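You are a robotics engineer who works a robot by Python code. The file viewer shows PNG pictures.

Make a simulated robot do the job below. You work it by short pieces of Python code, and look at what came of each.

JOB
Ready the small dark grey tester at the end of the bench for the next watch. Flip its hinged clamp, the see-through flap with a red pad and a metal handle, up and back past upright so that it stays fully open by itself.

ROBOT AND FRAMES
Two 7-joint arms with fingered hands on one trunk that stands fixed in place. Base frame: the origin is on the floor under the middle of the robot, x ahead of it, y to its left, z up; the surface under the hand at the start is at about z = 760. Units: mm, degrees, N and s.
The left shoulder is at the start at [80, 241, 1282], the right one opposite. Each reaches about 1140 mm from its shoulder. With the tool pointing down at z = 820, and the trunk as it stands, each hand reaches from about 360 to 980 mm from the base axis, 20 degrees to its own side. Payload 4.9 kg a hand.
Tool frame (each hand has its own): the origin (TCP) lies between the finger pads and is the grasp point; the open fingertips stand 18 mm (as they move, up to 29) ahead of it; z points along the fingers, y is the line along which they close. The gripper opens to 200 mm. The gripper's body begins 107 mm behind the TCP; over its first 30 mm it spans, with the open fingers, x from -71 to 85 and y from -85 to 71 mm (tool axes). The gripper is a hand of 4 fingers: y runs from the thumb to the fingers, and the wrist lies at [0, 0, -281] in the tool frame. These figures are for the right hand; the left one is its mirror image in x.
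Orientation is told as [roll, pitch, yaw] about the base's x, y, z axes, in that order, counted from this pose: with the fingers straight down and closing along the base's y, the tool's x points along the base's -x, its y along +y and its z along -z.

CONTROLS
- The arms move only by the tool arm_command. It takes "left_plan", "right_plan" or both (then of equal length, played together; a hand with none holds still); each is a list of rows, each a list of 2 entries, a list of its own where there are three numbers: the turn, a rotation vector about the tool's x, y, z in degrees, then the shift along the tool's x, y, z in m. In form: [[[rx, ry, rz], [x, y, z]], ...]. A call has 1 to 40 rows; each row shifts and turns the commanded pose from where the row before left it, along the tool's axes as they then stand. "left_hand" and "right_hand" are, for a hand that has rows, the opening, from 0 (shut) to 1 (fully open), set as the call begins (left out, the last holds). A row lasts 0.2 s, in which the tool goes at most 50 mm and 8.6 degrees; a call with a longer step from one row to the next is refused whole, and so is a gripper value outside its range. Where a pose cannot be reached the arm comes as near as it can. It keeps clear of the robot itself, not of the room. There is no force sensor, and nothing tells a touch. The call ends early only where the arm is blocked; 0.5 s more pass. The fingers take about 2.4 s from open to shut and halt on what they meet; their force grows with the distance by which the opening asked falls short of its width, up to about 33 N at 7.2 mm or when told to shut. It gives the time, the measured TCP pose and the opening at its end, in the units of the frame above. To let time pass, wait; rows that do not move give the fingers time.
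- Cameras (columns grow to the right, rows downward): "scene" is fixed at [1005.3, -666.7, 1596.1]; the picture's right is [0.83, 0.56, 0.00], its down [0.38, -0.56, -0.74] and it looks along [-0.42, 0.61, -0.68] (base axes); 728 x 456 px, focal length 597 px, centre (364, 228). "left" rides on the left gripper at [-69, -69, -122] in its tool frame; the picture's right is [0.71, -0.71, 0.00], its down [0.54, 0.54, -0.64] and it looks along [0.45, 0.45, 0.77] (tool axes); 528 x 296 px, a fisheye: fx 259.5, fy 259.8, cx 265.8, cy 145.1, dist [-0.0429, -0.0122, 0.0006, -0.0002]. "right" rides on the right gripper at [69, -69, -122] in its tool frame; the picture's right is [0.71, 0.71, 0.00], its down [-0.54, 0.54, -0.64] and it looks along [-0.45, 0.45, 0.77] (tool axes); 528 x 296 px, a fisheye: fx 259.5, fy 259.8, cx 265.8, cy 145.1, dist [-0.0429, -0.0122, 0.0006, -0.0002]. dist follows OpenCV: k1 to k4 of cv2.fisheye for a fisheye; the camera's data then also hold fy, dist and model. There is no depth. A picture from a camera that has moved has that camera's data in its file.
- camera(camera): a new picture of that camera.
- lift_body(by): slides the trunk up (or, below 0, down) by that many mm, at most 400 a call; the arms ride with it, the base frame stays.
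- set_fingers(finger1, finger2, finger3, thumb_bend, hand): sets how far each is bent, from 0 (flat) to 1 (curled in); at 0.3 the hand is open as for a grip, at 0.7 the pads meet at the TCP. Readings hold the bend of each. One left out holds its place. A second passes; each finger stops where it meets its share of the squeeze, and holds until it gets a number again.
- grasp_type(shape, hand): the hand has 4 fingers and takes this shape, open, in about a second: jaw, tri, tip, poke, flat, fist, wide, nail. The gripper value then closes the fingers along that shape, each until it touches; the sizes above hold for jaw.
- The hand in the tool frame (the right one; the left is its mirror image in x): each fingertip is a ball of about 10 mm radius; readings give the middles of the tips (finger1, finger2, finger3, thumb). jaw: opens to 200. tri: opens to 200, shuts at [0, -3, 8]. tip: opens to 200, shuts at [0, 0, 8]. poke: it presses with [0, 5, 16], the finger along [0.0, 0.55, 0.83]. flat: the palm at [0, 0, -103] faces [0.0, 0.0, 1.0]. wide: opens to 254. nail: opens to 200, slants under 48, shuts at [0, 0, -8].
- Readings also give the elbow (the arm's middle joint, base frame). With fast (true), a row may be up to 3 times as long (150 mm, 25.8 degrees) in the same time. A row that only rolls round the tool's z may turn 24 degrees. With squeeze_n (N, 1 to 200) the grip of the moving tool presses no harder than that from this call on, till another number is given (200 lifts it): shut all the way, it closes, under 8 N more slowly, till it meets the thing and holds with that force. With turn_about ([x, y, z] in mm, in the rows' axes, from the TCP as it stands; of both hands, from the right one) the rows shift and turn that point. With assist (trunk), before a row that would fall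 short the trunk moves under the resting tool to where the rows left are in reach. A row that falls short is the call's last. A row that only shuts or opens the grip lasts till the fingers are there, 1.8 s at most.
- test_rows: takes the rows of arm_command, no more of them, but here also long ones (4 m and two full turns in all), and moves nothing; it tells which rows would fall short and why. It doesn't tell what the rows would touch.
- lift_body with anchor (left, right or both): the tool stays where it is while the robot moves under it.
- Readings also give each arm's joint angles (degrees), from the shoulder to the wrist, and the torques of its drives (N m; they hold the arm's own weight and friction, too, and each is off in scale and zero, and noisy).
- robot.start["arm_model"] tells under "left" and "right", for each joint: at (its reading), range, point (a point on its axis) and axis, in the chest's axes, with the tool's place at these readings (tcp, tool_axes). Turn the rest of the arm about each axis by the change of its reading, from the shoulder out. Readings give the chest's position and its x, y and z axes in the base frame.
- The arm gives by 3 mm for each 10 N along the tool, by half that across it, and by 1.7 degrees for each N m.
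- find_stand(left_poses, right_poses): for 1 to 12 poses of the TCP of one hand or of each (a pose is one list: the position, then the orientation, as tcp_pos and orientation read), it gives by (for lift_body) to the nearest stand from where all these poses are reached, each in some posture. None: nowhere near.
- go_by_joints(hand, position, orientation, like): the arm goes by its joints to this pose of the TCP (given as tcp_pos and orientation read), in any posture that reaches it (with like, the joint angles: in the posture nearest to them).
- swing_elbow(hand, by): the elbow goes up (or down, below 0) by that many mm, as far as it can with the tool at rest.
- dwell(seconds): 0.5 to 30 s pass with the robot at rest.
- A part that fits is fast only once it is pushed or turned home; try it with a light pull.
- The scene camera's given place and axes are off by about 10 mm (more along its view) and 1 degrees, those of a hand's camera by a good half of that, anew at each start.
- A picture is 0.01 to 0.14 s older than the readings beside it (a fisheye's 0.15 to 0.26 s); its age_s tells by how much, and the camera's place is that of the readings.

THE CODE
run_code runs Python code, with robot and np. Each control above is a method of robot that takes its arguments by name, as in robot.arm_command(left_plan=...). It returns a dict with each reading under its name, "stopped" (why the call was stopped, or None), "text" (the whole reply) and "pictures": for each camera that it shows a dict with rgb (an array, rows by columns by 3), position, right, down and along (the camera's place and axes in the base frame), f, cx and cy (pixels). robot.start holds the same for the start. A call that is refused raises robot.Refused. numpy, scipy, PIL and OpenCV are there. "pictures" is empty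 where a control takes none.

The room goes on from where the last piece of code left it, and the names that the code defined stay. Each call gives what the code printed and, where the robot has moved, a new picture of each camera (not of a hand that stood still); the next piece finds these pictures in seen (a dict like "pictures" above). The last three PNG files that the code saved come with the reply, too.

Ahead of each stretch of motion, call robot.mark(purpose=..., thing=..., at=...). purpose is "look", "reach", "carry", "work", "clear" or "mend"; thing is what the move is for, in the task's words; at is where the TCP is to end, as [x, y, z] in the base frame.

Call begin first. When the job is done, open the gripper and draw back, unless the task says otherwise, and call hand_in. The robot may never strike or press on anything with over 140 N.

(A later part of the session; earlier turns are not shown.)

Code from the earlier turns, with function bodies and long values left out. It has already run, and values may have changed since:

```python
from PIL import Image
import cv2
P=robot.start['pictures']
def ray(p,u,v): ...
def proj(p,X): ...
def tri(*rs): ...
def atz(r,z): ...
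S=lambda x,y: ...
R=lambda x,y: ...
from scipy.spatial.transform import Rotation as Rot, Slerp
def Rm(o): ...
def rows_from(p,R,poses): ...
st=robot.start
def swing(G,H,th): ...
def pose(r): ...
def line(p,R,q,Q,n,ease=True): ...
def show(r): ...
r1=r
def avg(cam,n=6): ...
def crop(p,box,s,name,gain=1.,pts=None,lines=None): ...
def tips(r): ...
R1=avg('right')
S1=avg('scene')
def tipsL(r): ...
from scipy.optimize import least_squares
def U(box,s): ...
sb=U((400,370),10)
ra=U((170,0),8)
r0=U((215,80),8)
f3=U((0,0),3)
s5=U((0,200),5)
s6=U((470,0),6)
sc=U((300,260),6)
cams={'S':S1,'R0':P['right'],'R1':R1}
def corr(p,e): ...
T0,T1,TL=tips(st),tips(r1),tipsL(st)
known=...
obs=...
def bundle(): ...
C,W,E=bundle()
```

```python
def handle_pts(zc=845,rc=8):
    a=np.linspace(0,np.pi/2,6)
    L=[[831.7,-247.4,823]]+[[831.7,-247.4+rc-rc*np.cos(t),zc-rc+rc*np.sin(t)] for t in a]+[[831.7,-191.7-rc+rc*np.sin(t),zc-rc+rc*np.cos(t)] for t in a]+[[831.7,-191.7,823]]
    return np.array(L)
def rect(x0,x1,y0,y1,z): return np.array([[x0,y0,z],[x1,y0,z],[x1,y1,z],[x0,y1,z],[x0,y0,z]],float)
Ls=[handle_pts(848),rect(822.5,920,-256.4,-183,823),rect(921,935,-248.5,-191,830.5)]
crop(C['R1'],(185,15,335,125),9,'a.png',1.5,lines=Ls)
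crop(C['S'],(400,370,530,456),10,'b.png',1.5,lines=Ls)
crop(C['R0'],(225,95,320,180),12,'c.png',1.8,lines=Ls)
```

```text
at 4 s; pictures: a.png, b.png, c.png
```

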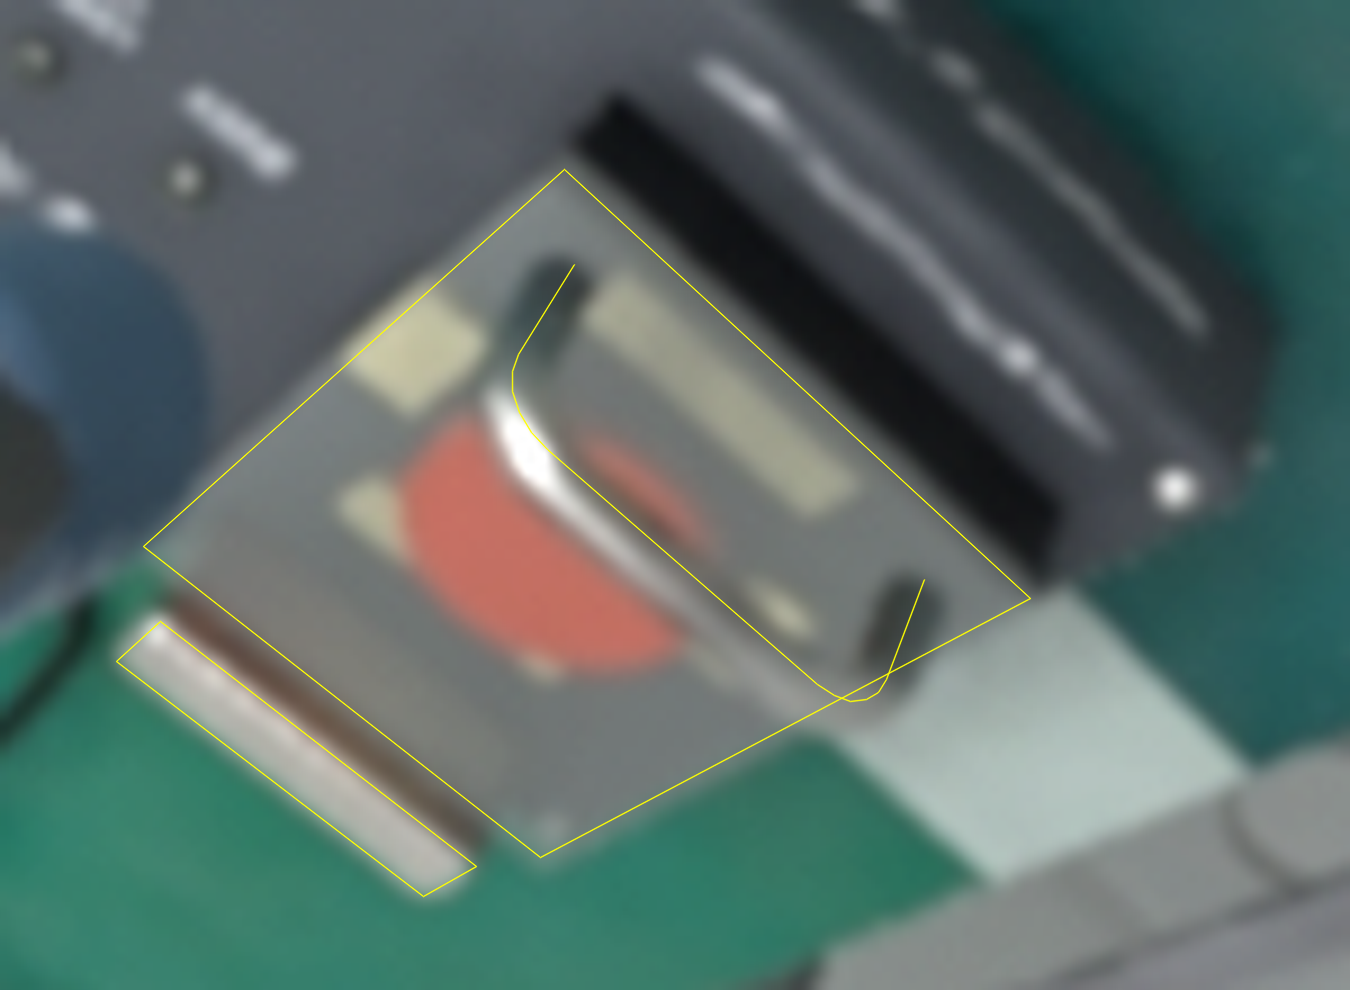

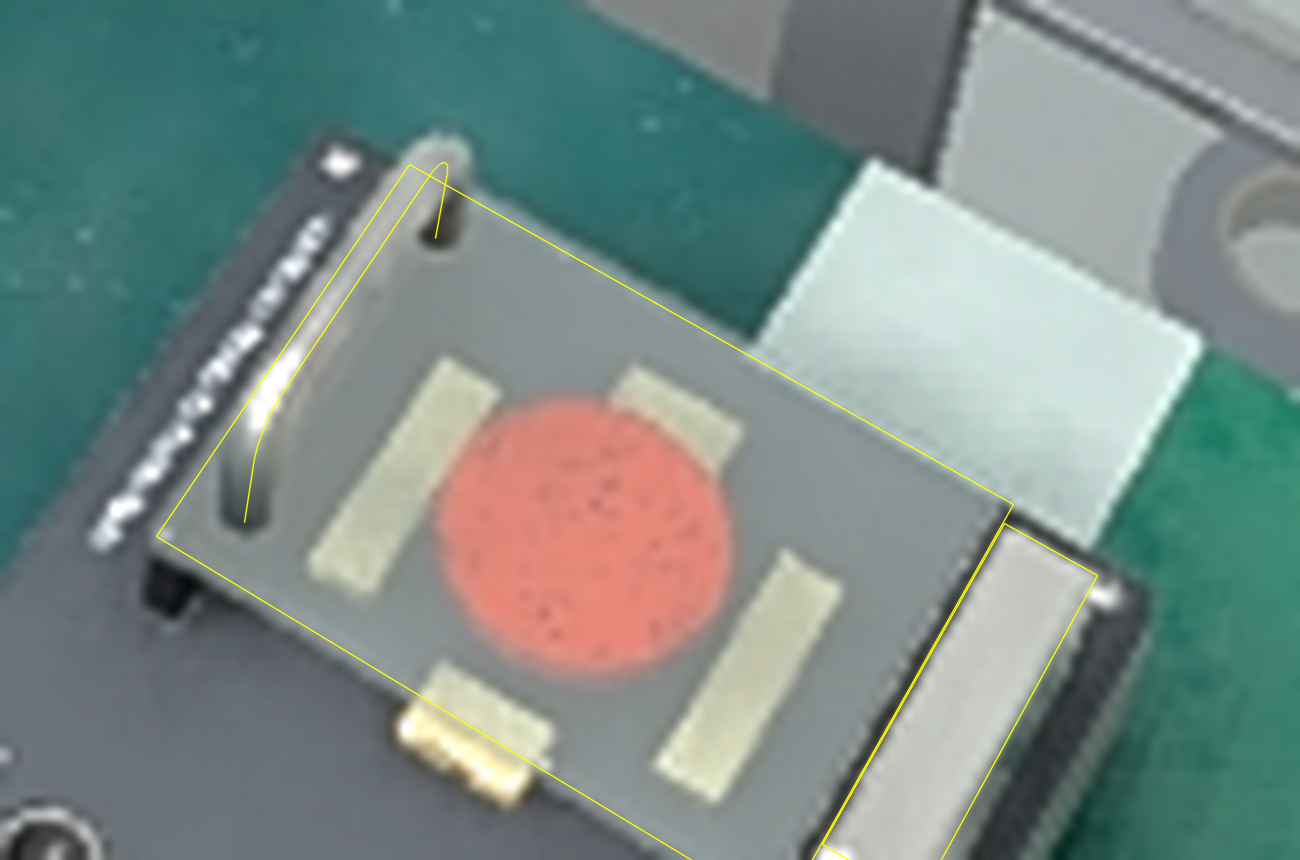

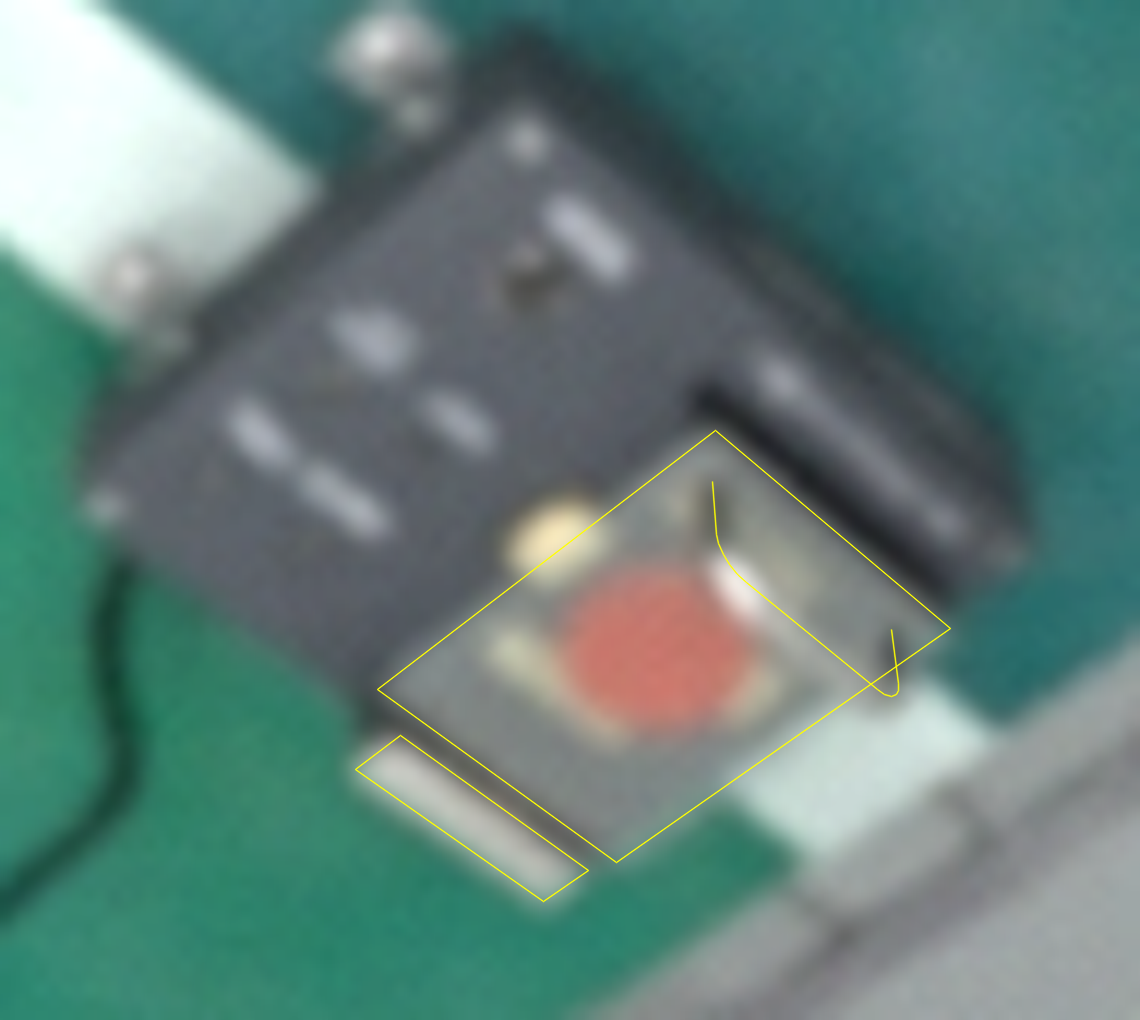

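```python
G=np.array([831.7,-219.5,836.]);H=np.array([927,-219.5,823.])
Q=Rm([0,-25,0]);q=G-Q@[0,0,8]
p,Rc=pose(r1)
app=line(p,Rc,q,Q,6)
def arc(G,H,a0,a1,n,tilt,ease=True):
    out=[]
    for i in range(1,n+1):
        s=i/n
        if ease:s=0.5*s+0.5*(3*s*s-2*s**3)
        th=a0+(a1-a0)*s;Q=Rm([0,-tilt(th),0]);out.append((swing(G,H,th)-Q@[0,0,8],Q))
    return out
tilt=lambda th:25-12*th/110
print(robot.test_rows(right_plan=rows_from(p,Rc,app+arc(G,H,0,125,12,tilt)))['text'])
robot.mark(purpose='reach',thing='metal handle of the clamp',at=[float(x) for x in q])
r2=robot.arm_command(right_plan=rows_from(p,Rc,app),right_hand=0.46)
print(q);show(r2);print(tips(r2))
R2=avg('right');S2=avg('scene')
Ls=[handle_pts(849.5,11),rect(822.5,920,-256.4,-183,823),rect(921,935,-248.5,-191,830.5)]
crop(corr(R2,E[6:]),(130,0,400,220),5,'a.png',1.5,tips(r2),Ls)
crop(corr(S2,E[:6]),(370,340,530,456),8,'b.png',1.3,tips(r2),Ls)
```

```text
every row is in reach
right fingertips at the last pose, as now bent (base frame): [[844.0, -220.0, 884.0], [992.0, -159.0, 892.0], [1131.0, -220.0, 942.0], [992.0, -282.0, 892.0]]
[ 828.3 -219.5  843.3]
t 5.9
stopped None
right_tcp_pos [827.2, -218.2, 842.6]
right_orientation [0.1, -24.8, 0.1]
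right_finger_gap 91.8
right_bend [0.0, 0.52, 0.0, 0.52]
right_fingertips [[145.1, -0.2, -11.6], [0.7, 56.5, 7.6], [-145.4, 0.6, -11.7], [0.5, -55.3, 8.3]]
right_joint angles [-47.1, 80.2, 103.2, 93.5, 122.2, 62.3, 33.8]
right_joint torques [-1.08, 33.18, -17.59, 0.92, 0.75, -0.5, -0.11]
right_elbow [407.5, 52.5, 1198.6]
chest position [7.1, 2.0, 1282.3]
[[ 690.6 -218.7  792.3]
 [ 829.6 -161.7  835.5]
 [ 954.3 -217.4  914.2]
 [ 830.4 -273.5  834.8]]
at 6 s; pictures: scene, right, a.png, b.png
```

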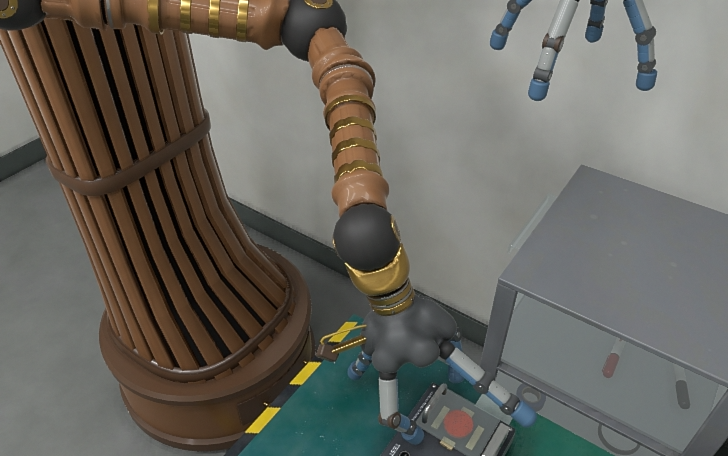

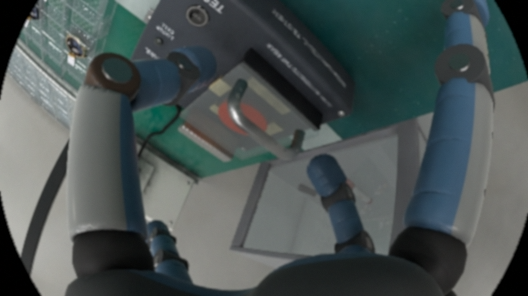

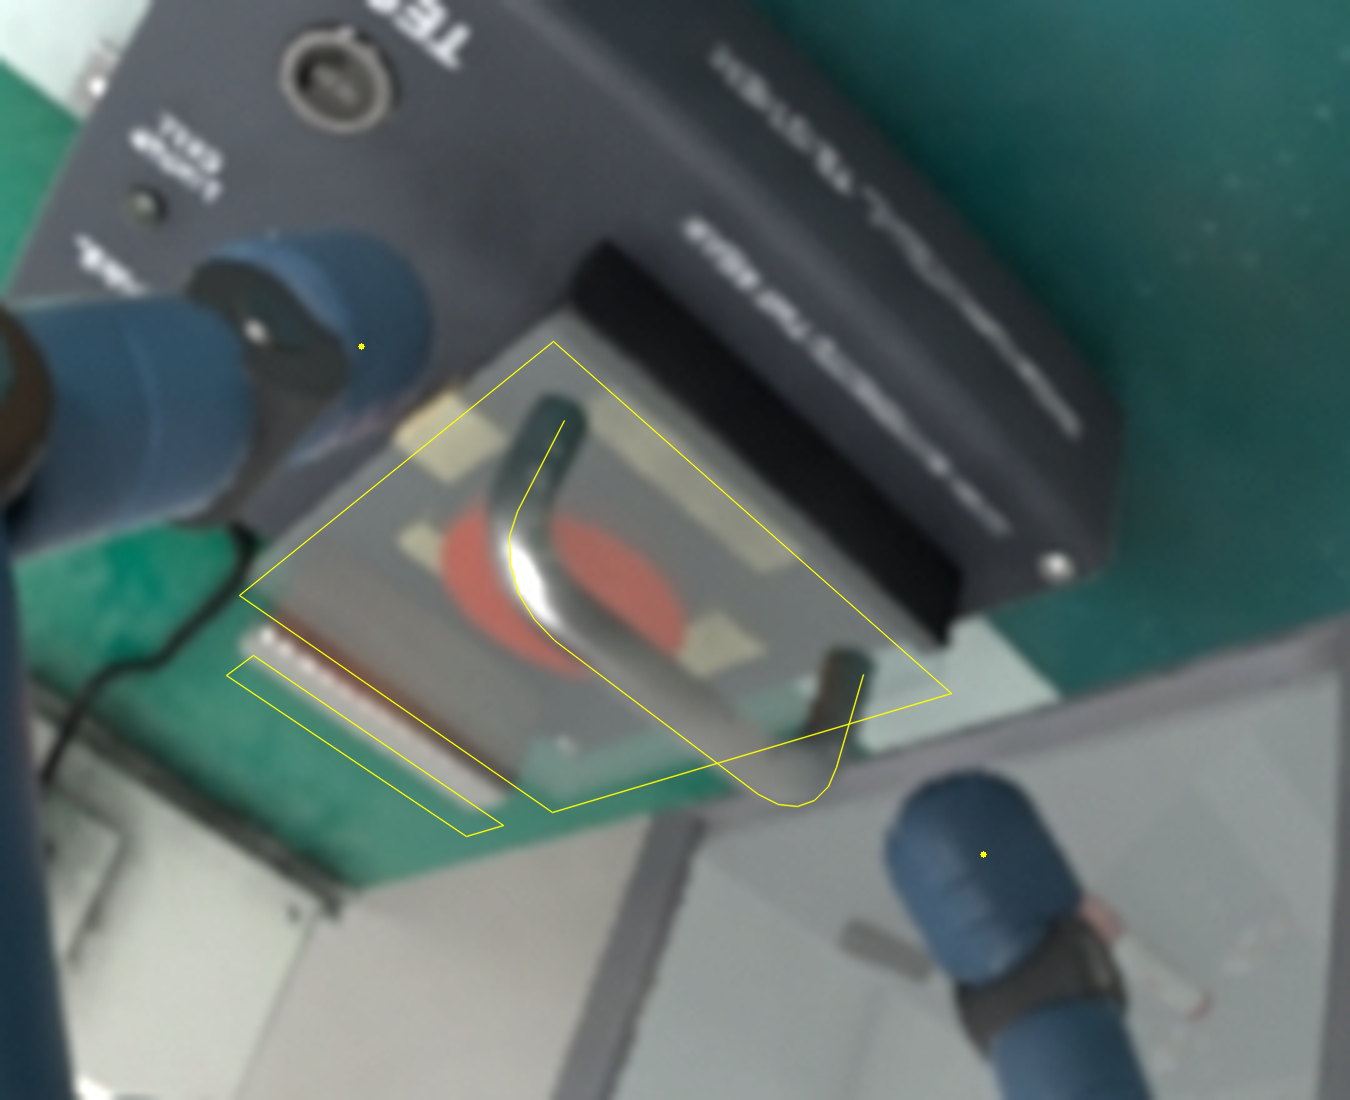

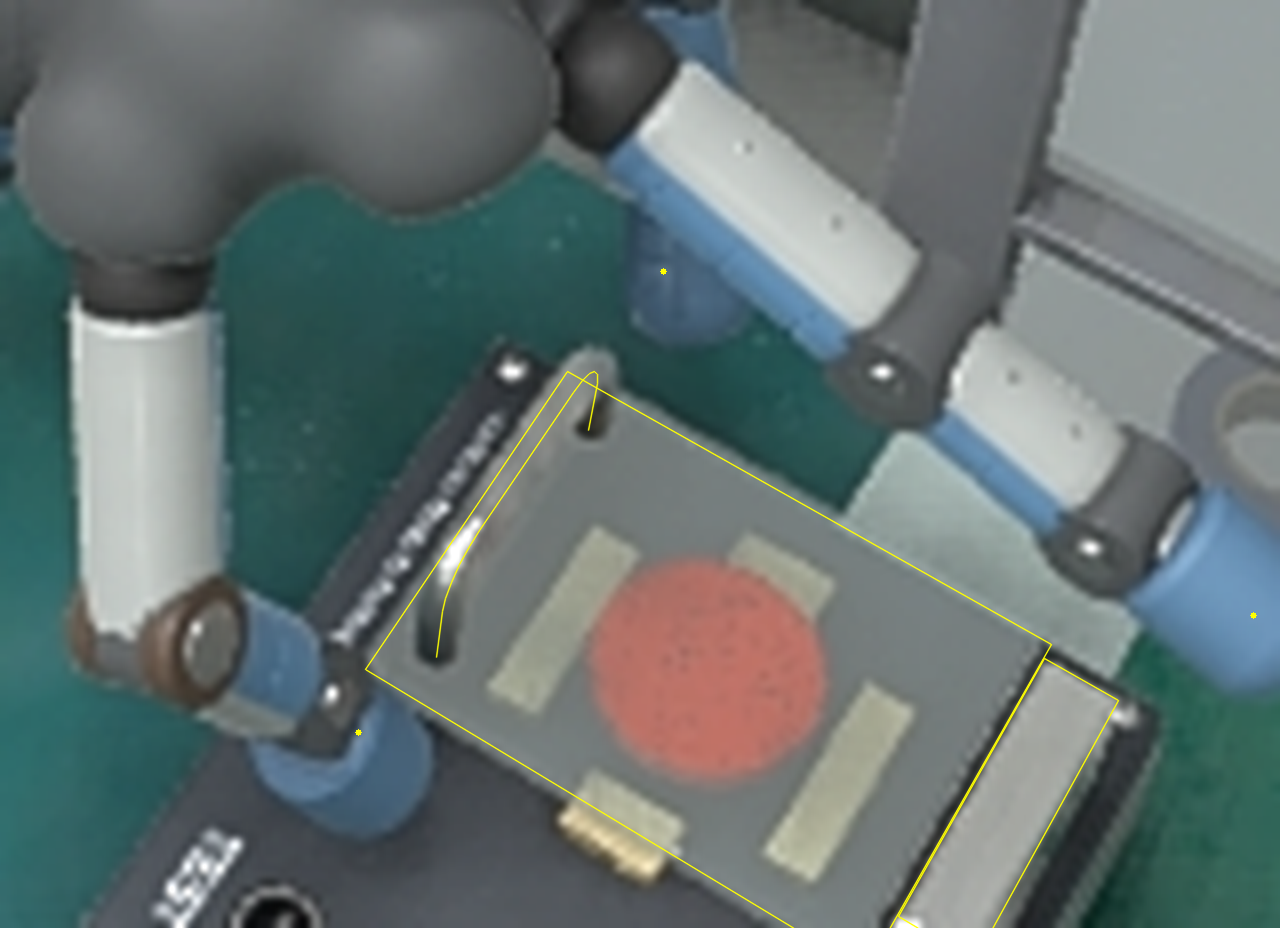

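```python
rb=U((130,0),5);s8=U((370,340),8);T2=tips(r2)
cams['R2']=R2
for n,xy in dict(screw=(1057,566),footR=(556,420),footL=(848,665),knob=(338,80),pad=(563,592),tape1=(1060,695),tape2=(870,750),benchfar=(358,888)).items(): obs[n].append(('R2',rb(*xy)))
obs['plateFL']=[('S',sb(1005,520)),('R1',ra(540,885)),('R2',rb(508,795))]
obs['screwRL']=[('S',sb(1102,594)),('R1',ra(610,858)),('R2',rb(566,744))]
known+=[('S',T2[3],s8(355,760),1),('S',T2[1],s8(685,283),1),('S',T2[2],s8(1250,620),1),('R2',T2[1],rb(972,852),1.5),('R2',T2[3],rb(345,320),3)]
def bundle():
    names=list(obs);hv=[k for k in cams if k!='S'];m=12+6*len(hv)
    X0=[tri(*[ray(cams[c],*uv) for c,uv in obs[n]])[0] for n in names]
    def cc(x): return {k:corr(v,x[:6] if k=='S' else x[6:12]+x[12+6*hv.index(k):18+6*hv.index(k)]) for k,v in cams.items()}
    def res(x):
        C=cc(x);o=[x[:3]/[7,7,12],x[3:6]/.7,x[6:9]/4,x[9:12]/.45,(x[12:m].reshape(-1,6)/[.8,.8,.8,.12,.12,.12]).ravel()]
        for c,X,uv,s in known:o.append((proj(C[c],X)[0]-uv)/s)
        for i,n in enumerate(names):
            X=x[m+3*i:m+3+3*i]
            for c,uv in obs[n]:o.append((proj(C[c],X)[0]-uv)/.7)
            if n in('tape1','tape2','benchfar'):o.append([(X[2]-760)/3])
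        return np.concatenate(o)
    s=least_squares(res,np.r_[np.zeros(m),np.ravel(X0)],loss='soft_l1')
    C=cc(s.x);print('err',s.x[:m].round(2).tolist(),s.cost)
    W={n:s.x[m+3*i:m+3+3*i] for i,n in enumerate(names)}
    for n in names:print(n,W[n],[(proj(C[c],W[n])[0]-uv).round(1).tolist() for c,uv in obs[n]])
    print([(c,(proj(C[c],X)[0]-uv).round(1).tolist()) for c,X,uv,s_ in known])
    return C,W,s.x[:12]
W1=W
C,W,E=bundle()
d=(W['footR']+W['footL']-W1['footR']-W1['footL'])/2;print(d)
Ls2=[L+d for L in Ls]
mid=(T2[1]+T2[3])/2;print(mid)
crop(C['R2'],(130,0,400,220),5,'a.png',1.5,T2,Ls2+[np.array([T2[1],T2[3]])])
```

```text
err [2.88, 1.98, 5.87, 0.3, 0.26, -0.4, 1.11, 1.32, -0.1, -0.32, -0.21, 0.15, -0.02, -0.49, 0.42, 0.02, -0.07, -0.01, -0.11, -0.29, 0.45, 0.08, 0.02, 0.01, 0.18, 1.97, -2.67, -0.2, 0.03, 0.0] 35.071365869332176
screw [ 808.9 -176.4  803.2] [[0.0, 0.1], [-0.2, -0.1], [-0.1, 0.1], [0.2, 0.1]]
footR [ 831.4 -246.7  825.7] [[0.2, -0.3], [-0.1, 0.1], [-0.1, -0.2], [-0.0, -0.1]]
footL [ 831.9 -191.   825. ] [[0.1, -0.1], [-0.2, -0.5], [-0.9, 0.2], [0.3, 0.2]]
pad [ 871.5 -218.7  817. ] [[-0.1, -0.0], [0.1, 0.4], [0.0, 0.0], [-0.1, -0.2]]
tape1 [867.6 -98.7 757.7] [[-0.1, 0.2], [-0.3, -0.1], [-0.2, -0.4], [0.3, 0.6]]
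tape2 [925.2 -99.7 758.7] [[0.1, -0.1], [-1.4, -0.4], [0.1, -0.0], [0.5, 0.3]]
knob [ 830.7 -296.4  804. ] [[0.0, 0.2], [1.0, 0.4], [0.5, 0.6], [-0.5, -0.3]]
cab [813.4  24.3 866. ] [[0.0, 0.5], [0.3, 0.3]]
benchfar [1213.  -102.2  760.8] [[0.3, -0.2], [-0.2, 0.2], [-0.1, 0.0]]
plateFL [ 920.7 -190.3  828.3] [[-0.2, 0.8], [0.6, -0.1], [-0.1, 0.5]]
screwRL [ 934.2 -176.2  803.8] [[0.2, -0.1], [0.3, -0.8], [-0.3, 0.3]]
[('S', [2.9, 0.5]), ('S', [-0.0, -0.6]), ('S', [-1.8, 0.4]), ('S', [-1.4, -0.1]), ('S', [-0.6, 0.2]), ('S', [-0.2, -0.5]), ('S', [1.5, -0.2]), ('S', [1.4, -0.7]), ('S', [-0.1, 1.0]), ('S', [-2.1, 0.6]), ('S', [-0.1, 1.0]), ('S', [0.7, -1.9]), ('R1', [-3.7, -0.3]), ('R1', [-0.6, 1.7]), ('R1', [-1.0, 3.1]), ('R0', [-0.5, -2.1]), ('R0', [2.5, -0.7]), ('S', [0.3, -3.4]), ('S', [-2.7, -1.4]), ('S', [0.5, -0.4]), ('R2', [-0.5, -4.8]), ('R2', [3.1, 2.1])]
[-0.4  0.7 -1.1]
[ 830.  -217.6  835.1]
at 6 s; pictures: a.png
```

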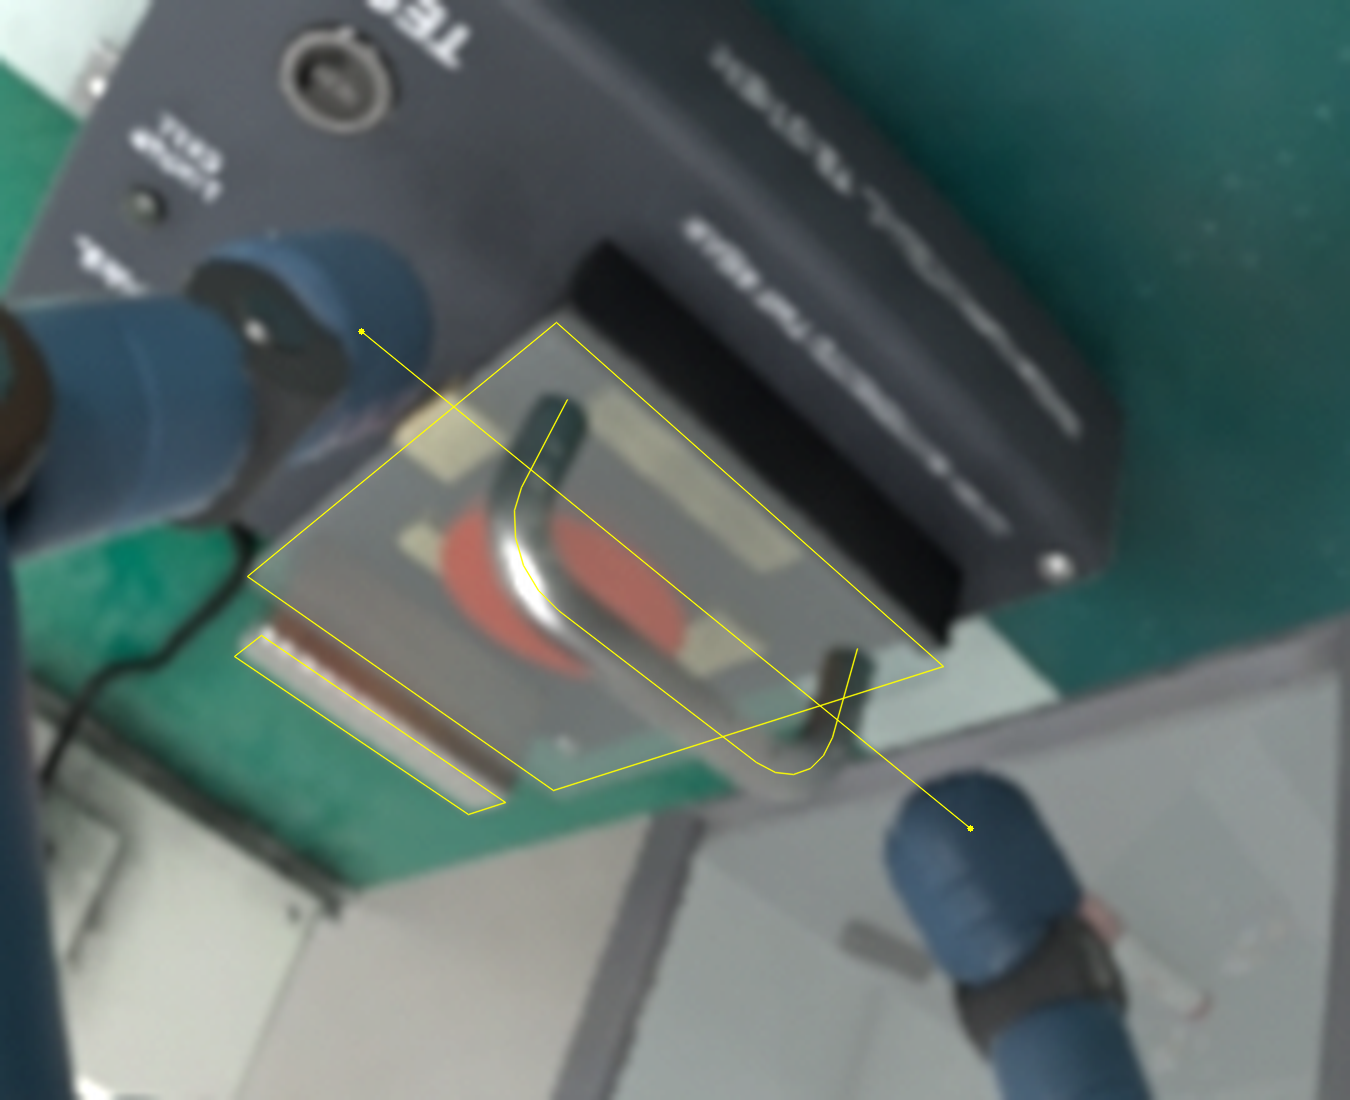

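```python
rr=robot.camera(camera='right');print(rr['text'])
for nm,pp,rd in [('R0',P['right'],st),('R1',R1,r1),('R2',R2,r2),('R2 own',r2['pictures']['right'],r2)]:
    p,Rc=pose(rd);print(nm,pp['position'],Rc.T@(pp['position']-p))
# tips relative to corrected hand camera
for nm,pp in [('R2',C['R2'])]:
    nom=corr(R2,E[6:]);print(pp['position']-nom['position'])
    Mn=np.stack([nom['right'],nom['down'],nom['along']],1)
print(tri(ray(C['S'],*s8(355,760)),ray(C['R2'],*rb(345,320))),tri(ray(C['S'],*s8(685,283)),ray(C['R2'],*rb(972,852))))
```

```text
taken
Traceback (most recent call last):
  File "code12", line 2, in <module>
    for nm,pp,rd in [('R0',P['right'],st),('R1',R1,r1),('R2',R2,r2),('R2 own',r2['pictures']['right'],r2)]:
                                                                              ~~~~~~~~~~~~~~^^^^^^^^^
KeyError: 'right'
at 6 s; pictures: none, as the robot has not moved
```

```python
for nm,pp,rd in [('R0',P['right'],st),('R1',R1,r1),('R2',R2,r2)]:
    p,Rc=pose(rd);print(nm,pp['position'],Rc.T@(pp['position']-p), (Rc.T@pp['along']).round(4).tolist())
nom=corr(R2,E[6:]);print(C['R2']['position']-nom['position'])
print(tri(ray(C['S'],*s8(355,760)),ray(C['R2'],*rb(345,320))),tri(ray(C['S'],*s8(685,283)),ray(C['R2'],*rb(972,852))))
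```

```text
R0 [ 587.4 -550.1 1316.1] [  67.   -69.4 -122.8] [-0.4531, 0.4574, 0.7651]
R1 [ 664.  -292.5 1017.2] [  68.4  -68.6 -122.6] [-0.4556, 0.4543, 0.7655]
R2 [ 716.2 -288.7  926.1] [  65.9  -70.1 -122.5] [-0.4558, 0.4542, 0.7655]
[-1.6 -0.   2.9]
(array([ 832.2, -276.2,  833. ]), [0.8, 0.8]) (array([ 832.9, -158.9,  835.5]), [2.3, 2.3])
at 6 s; pictures: none, as the robot has not moved
```

```python
robot.mark(purpose='reach',thing='metal handle of the clamp',at=[float(x) for x in q])
r3=robot.arm_command(right_plan=[[[0,0,0],[0,0,0]]],right_hand=0.0,squeeze_n=8)
show(r3);T3=tips(r3);print(T3)
R3=avg('right');S3=avg('scene')
crop(R3,(130,0,400,220),5,'a.png',1.5)
crop(S3,(370,340,530,456),8,'b.png',1.3)
```

```text
t 7.6
stopped None
right_tcp_pos [828.3, -218.7, 844.3]
right_orientation [0.3, -25.0, 0.1]
right_finger_gap 56.5
right_bend [0.0, 0.59, 0.0, 0.58]
right_fingertips [[145.1, -0.2, -11.6], [0.3, 38.0, 9.2], [-145.4, 0.6, -11.7], [0.1, -42.4, 9.2]]
right_joint angles [-47.2, 80.3, 103.2, 93.6, 122.4, 62.4, 33.6]
right_joint torques [0.88, 30.69, -15.28, 1.15, 0.63, -0.94, -0.1]
right_elbow [409.5, 55.5, 1198.0]
chest position [6.1, 2.4, 1282.4]
[[ 691.9 -219.2  793.5]
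 [ 831.8 -180.6  836. ]
 [ 955.1 -217.9  916.4]
 [ 832.3 -261.   835.7]]
at 8 s; pictures: scene, right, a.png, b.png
```

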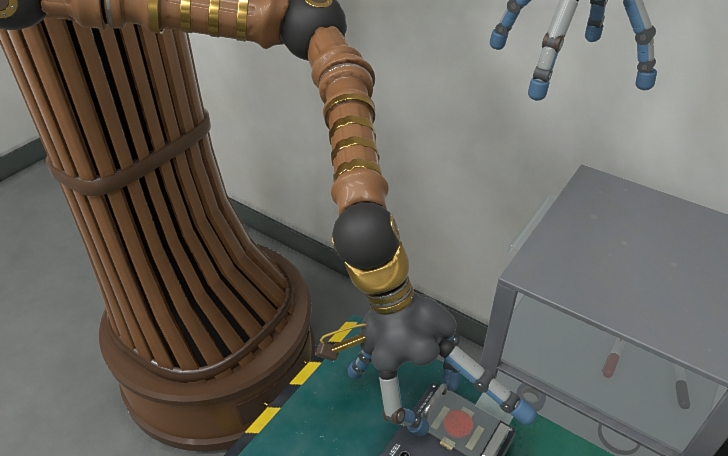

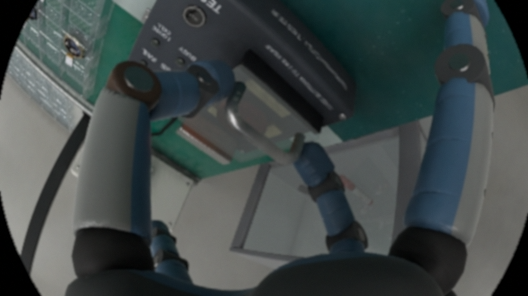

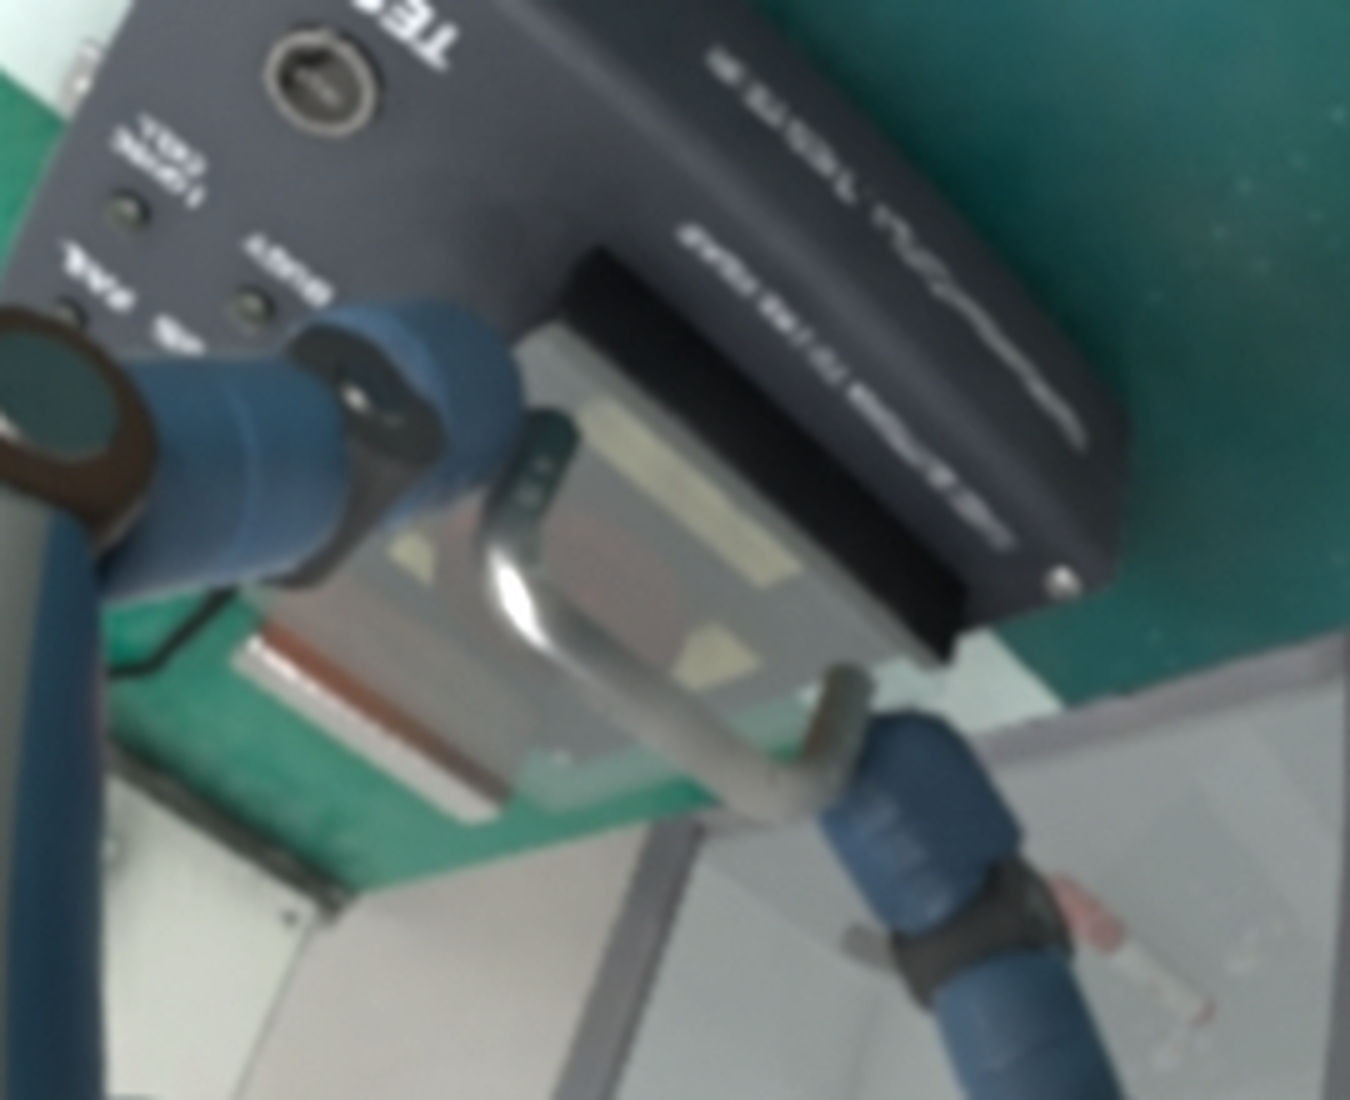

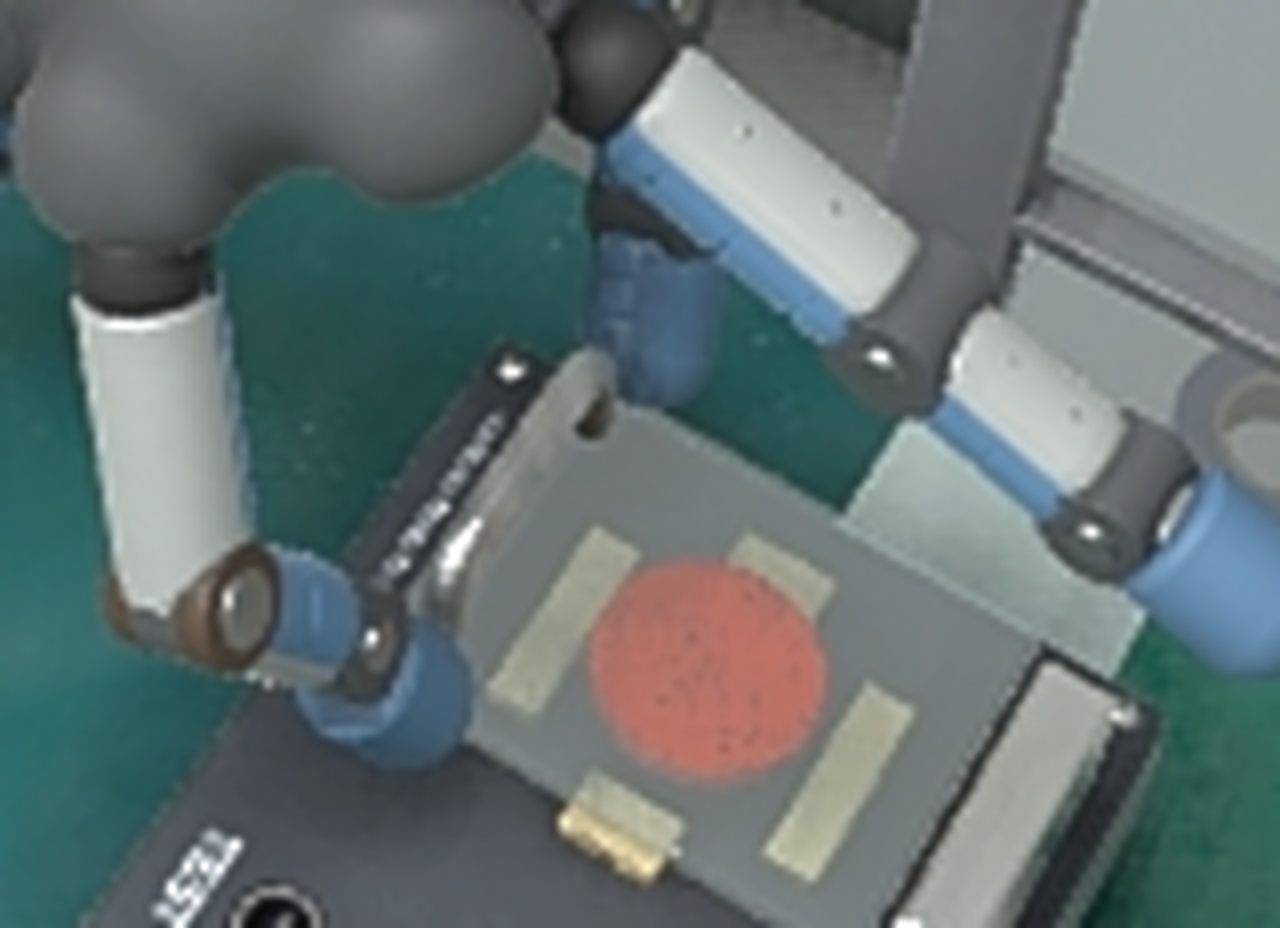

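```python
G=np.array([832.,-219.5,836.]);H=np.array([927,-219.5,823.])
Q=Rm([0,-25,0]);q=G-Q@[0,0,8]
A=arc(G,H,0,55,11,tilt)
robot.mark(purpose='work',thing='hinged clamp',at=[float(x) for x in A[-1][0]])
r4=robot.arm_command(right_plan=rows_from(q,Q,A))
cur=A[-1];print(cur[0])
show(r4);T4=tips(r4);print(T4)
R4=avg('right');S4=avg('scene')
def flapm(th,H=H):
    o=np.array([-0.4,0.7,-1.1])
    return [swing(L+o,H,th) for L in [handle_pts(849.5,11),rect(822.5,920,-256.4,-183,823)]]+[rect(921,935,-248.5,-191,830.5)+o]
crop(corr(R4,E[6:]),(130,0,400,220),5,'a.png',1.5,T4,flapm(55))
crop(corr(S4,E[:6]),(390,320,550,456),8,'b.png',1.3,T4,flapm(55))
```

```text
[ 880.6 -219.5  915.8]
t 10.3
stopped None
right_tcp_pos [880.6, -219.2, 912.9]
right_orientation [-0.1, -18.9, 0.3]
right_finger_gap 59.5
right_bend [0.22, 0.59, 0.22, 0.57]
right_fingertips [[121.1, -0.2, 4.6], [-1.0, 38.3, 7.8], [-121.9, 0.0, 5.1], [0.1, -39.7, 7.3]]
right_joint angles [-40.3, 85.5, 97.1, 80.7, 106.9, 68.1, 45.2]
right_joint torques [0.08, 38.19, -18.97, 0.51, 0.3, -1.07, 0.0]
right_elbow [446.0, 15.7, 1238.2]
chest position [8.1, 1.2, 1281.1]
[[ 767.5 -220.   869.3]
 [ 883.9 -180.9  905.8]
 [ 997.6 -218.6  947.6]
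 [ 883.1 -258.9  906. ]]
at 10 s; pictures: scene, right, a.png, b.png
```

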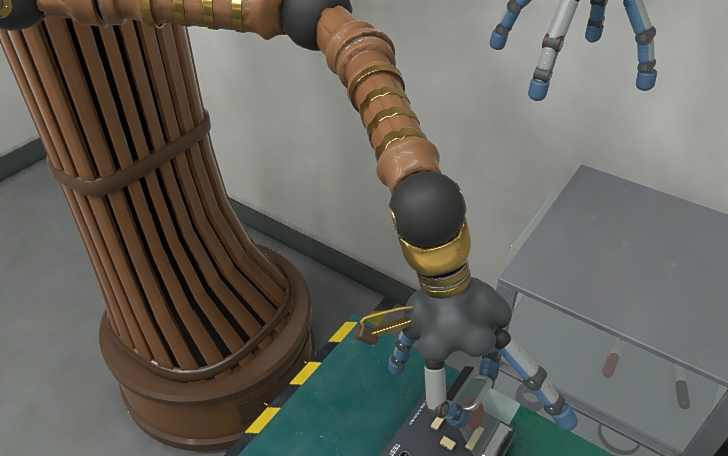

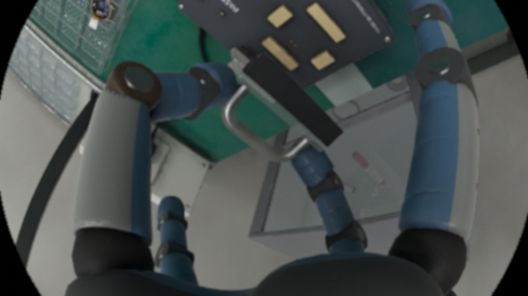

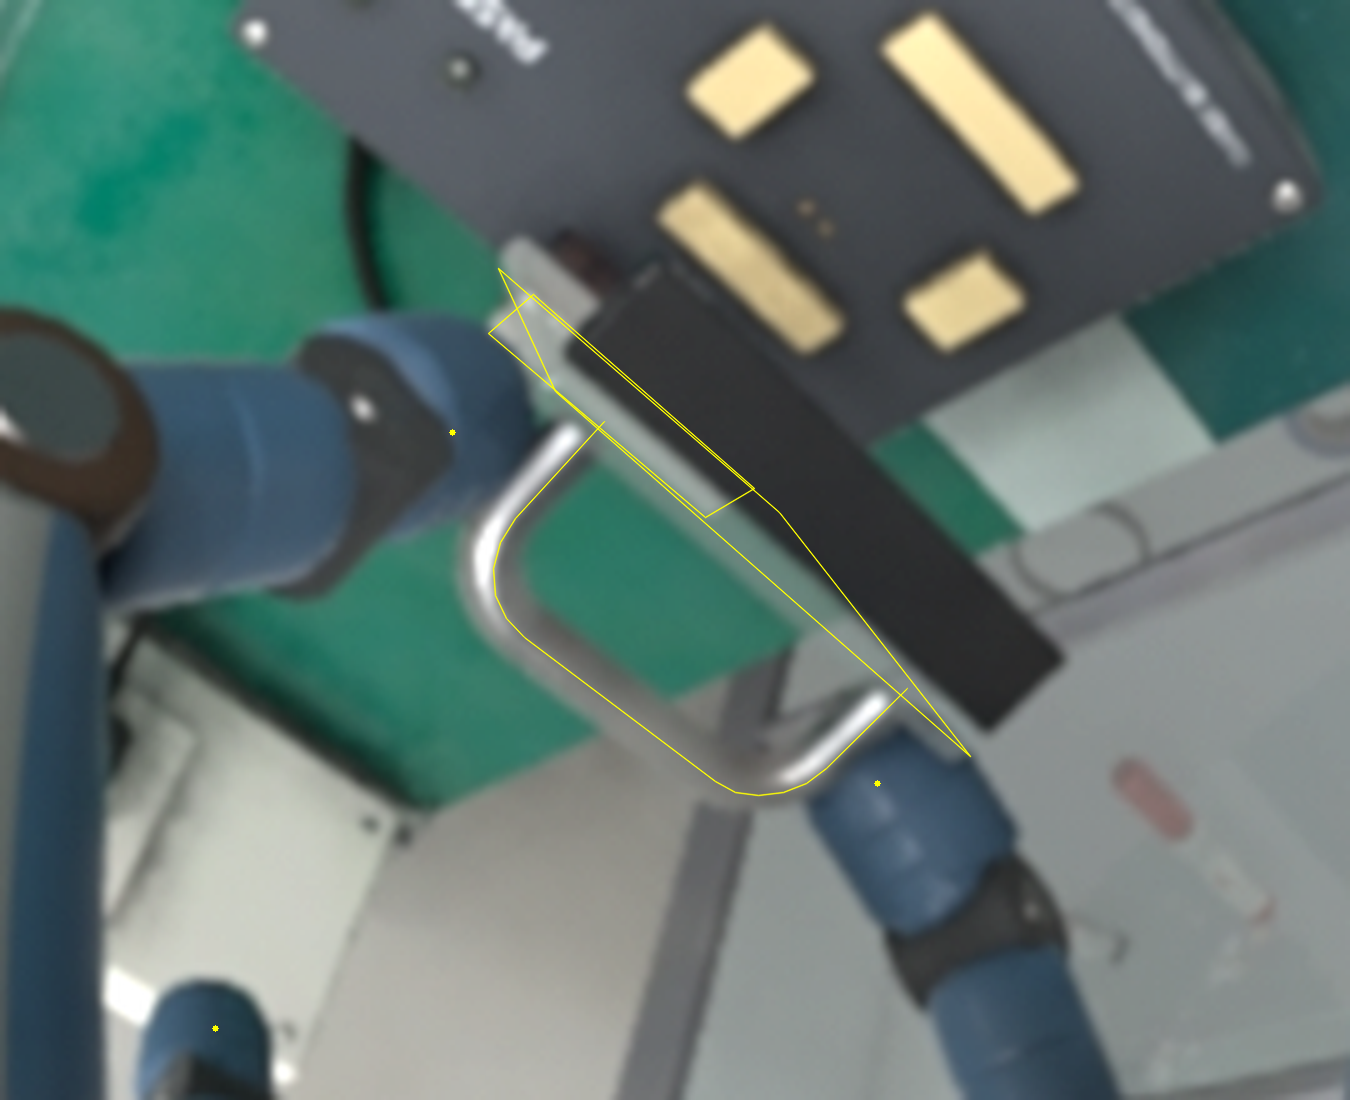

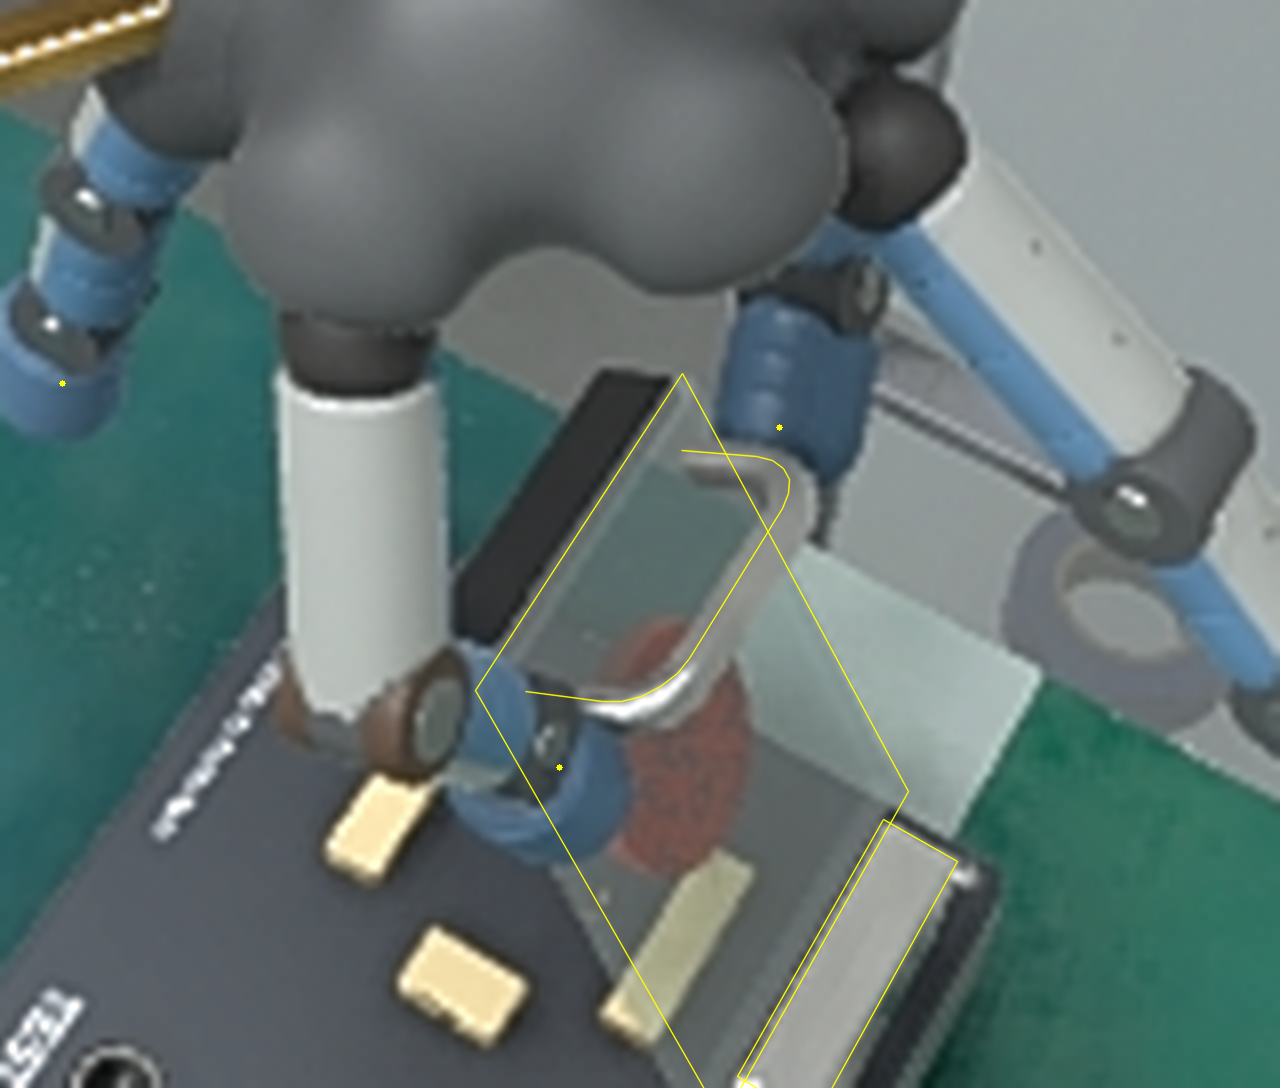

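```python
s8b=U((390,320),8)
def fitcam(p,static,E0):
    def res(e): return np.concatenate([(proj(corr(p,E0+e),X)[0]-uv)/.7 for X,uv in static]+[e/[1.5,1.5,1.5,.25,.25,.25]])
    s=least_squares(res,np.zeros(6));print('cam',s.x.round(2).tolist(),s.fun.round(1).tolist());return corr(p,E0+s.x)
c4=fitcam(R4,[(W['screw'],rb(1287,195)),(W['tape1'],rb(1217,443)),(W['tape2'],rb(1032,532)),(W['benchfar'],rb(437,808))],E[6:])
cS=C['S']
# closed-state corners
bLb=tri(ray(C['R2'],*rb(963,575)),ray(C['R1'],*ra(1065,572)))
print('closed black left bottom',bLb, atz(ray(C['R2'],*rb(963,575)),803.5),atz(ray(C['R2'],*rb(607,238)),803.5))
b0=atz(ray(C['R2'],*rb(963,575)),803.5);b1=atz(ray(C['R2'],*rb(607,238)),803.5)
print('now',tri(ray(c4,*rb(1066,658)),ray(cS,*s8b(603,370))),tri(ray(c4,*rb(990,735)),ray(cS,*s8b(672,378))),tri(ray(c4,*rb(880,697)),ray(cS,*s8b(697,467))))
ob=[(c4,b0,rb(1066,658)),(cS,b0,s8b(603,370)),(c4,b1,rb(662,262)),(cS,W['pad'],s8b(675,748)),(cS,W['footL'],s8b(697,467)),(c4,W['footL'],rb(880,700)),(c4,W['footR'],rb(585,437))]
def res(x): return np.concatenate([proj(c,swing(X,np.array([x[0],0,x[1]]),x[2]))[0]-uv for c,X,uv in ob])
s=least_squares(res,[922,822,55]);print(s.x,s.fun)
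Hf=np.array([s.x[0],-219.5,s.x[1]]);th4=s.x[2]
crop(c4,(130,0,400,220),5,'a.png',1.5,None,flapm(th4,Hf))
crop(corr(S4,E[:6]),(390,320,550,456),8,'b.png',1.3,None,flapm(th4,Hf))
```

```text
cam [-0.74, 0.34, -0.31, -0.11, -0.2, 0.0] [0.1, -0.2, -0.0, 0.6, -0.1, -0.5, -0.5, 0.4, -0.5, 0.2, -0.2, -0.4, -0.8, 0.0]
closed black left bottom (array([ 824.6, -179.8,  801.6]), [0.3, 0.3]) [ 823.3 -181.3  803.5] [ 822.6 -255.4  803.5]
now (array([ 852.5, -182.4,  898.1]), [0.1, 0.1]) (array([ 864.5, -182.3,  906.1]), [0.2, 0.2]) (array([ 875.4, -193.5,  903. ]), [0.4, 0.4])
[922.  822.9  58.2] [-0.2 -0.1  0.9  0.6  2.   1.9  0.5  0.2  1.4 -0.2  1.5 -1.2 -0.2  0.6]
at 10 s; pictures: a.png, b.png
```

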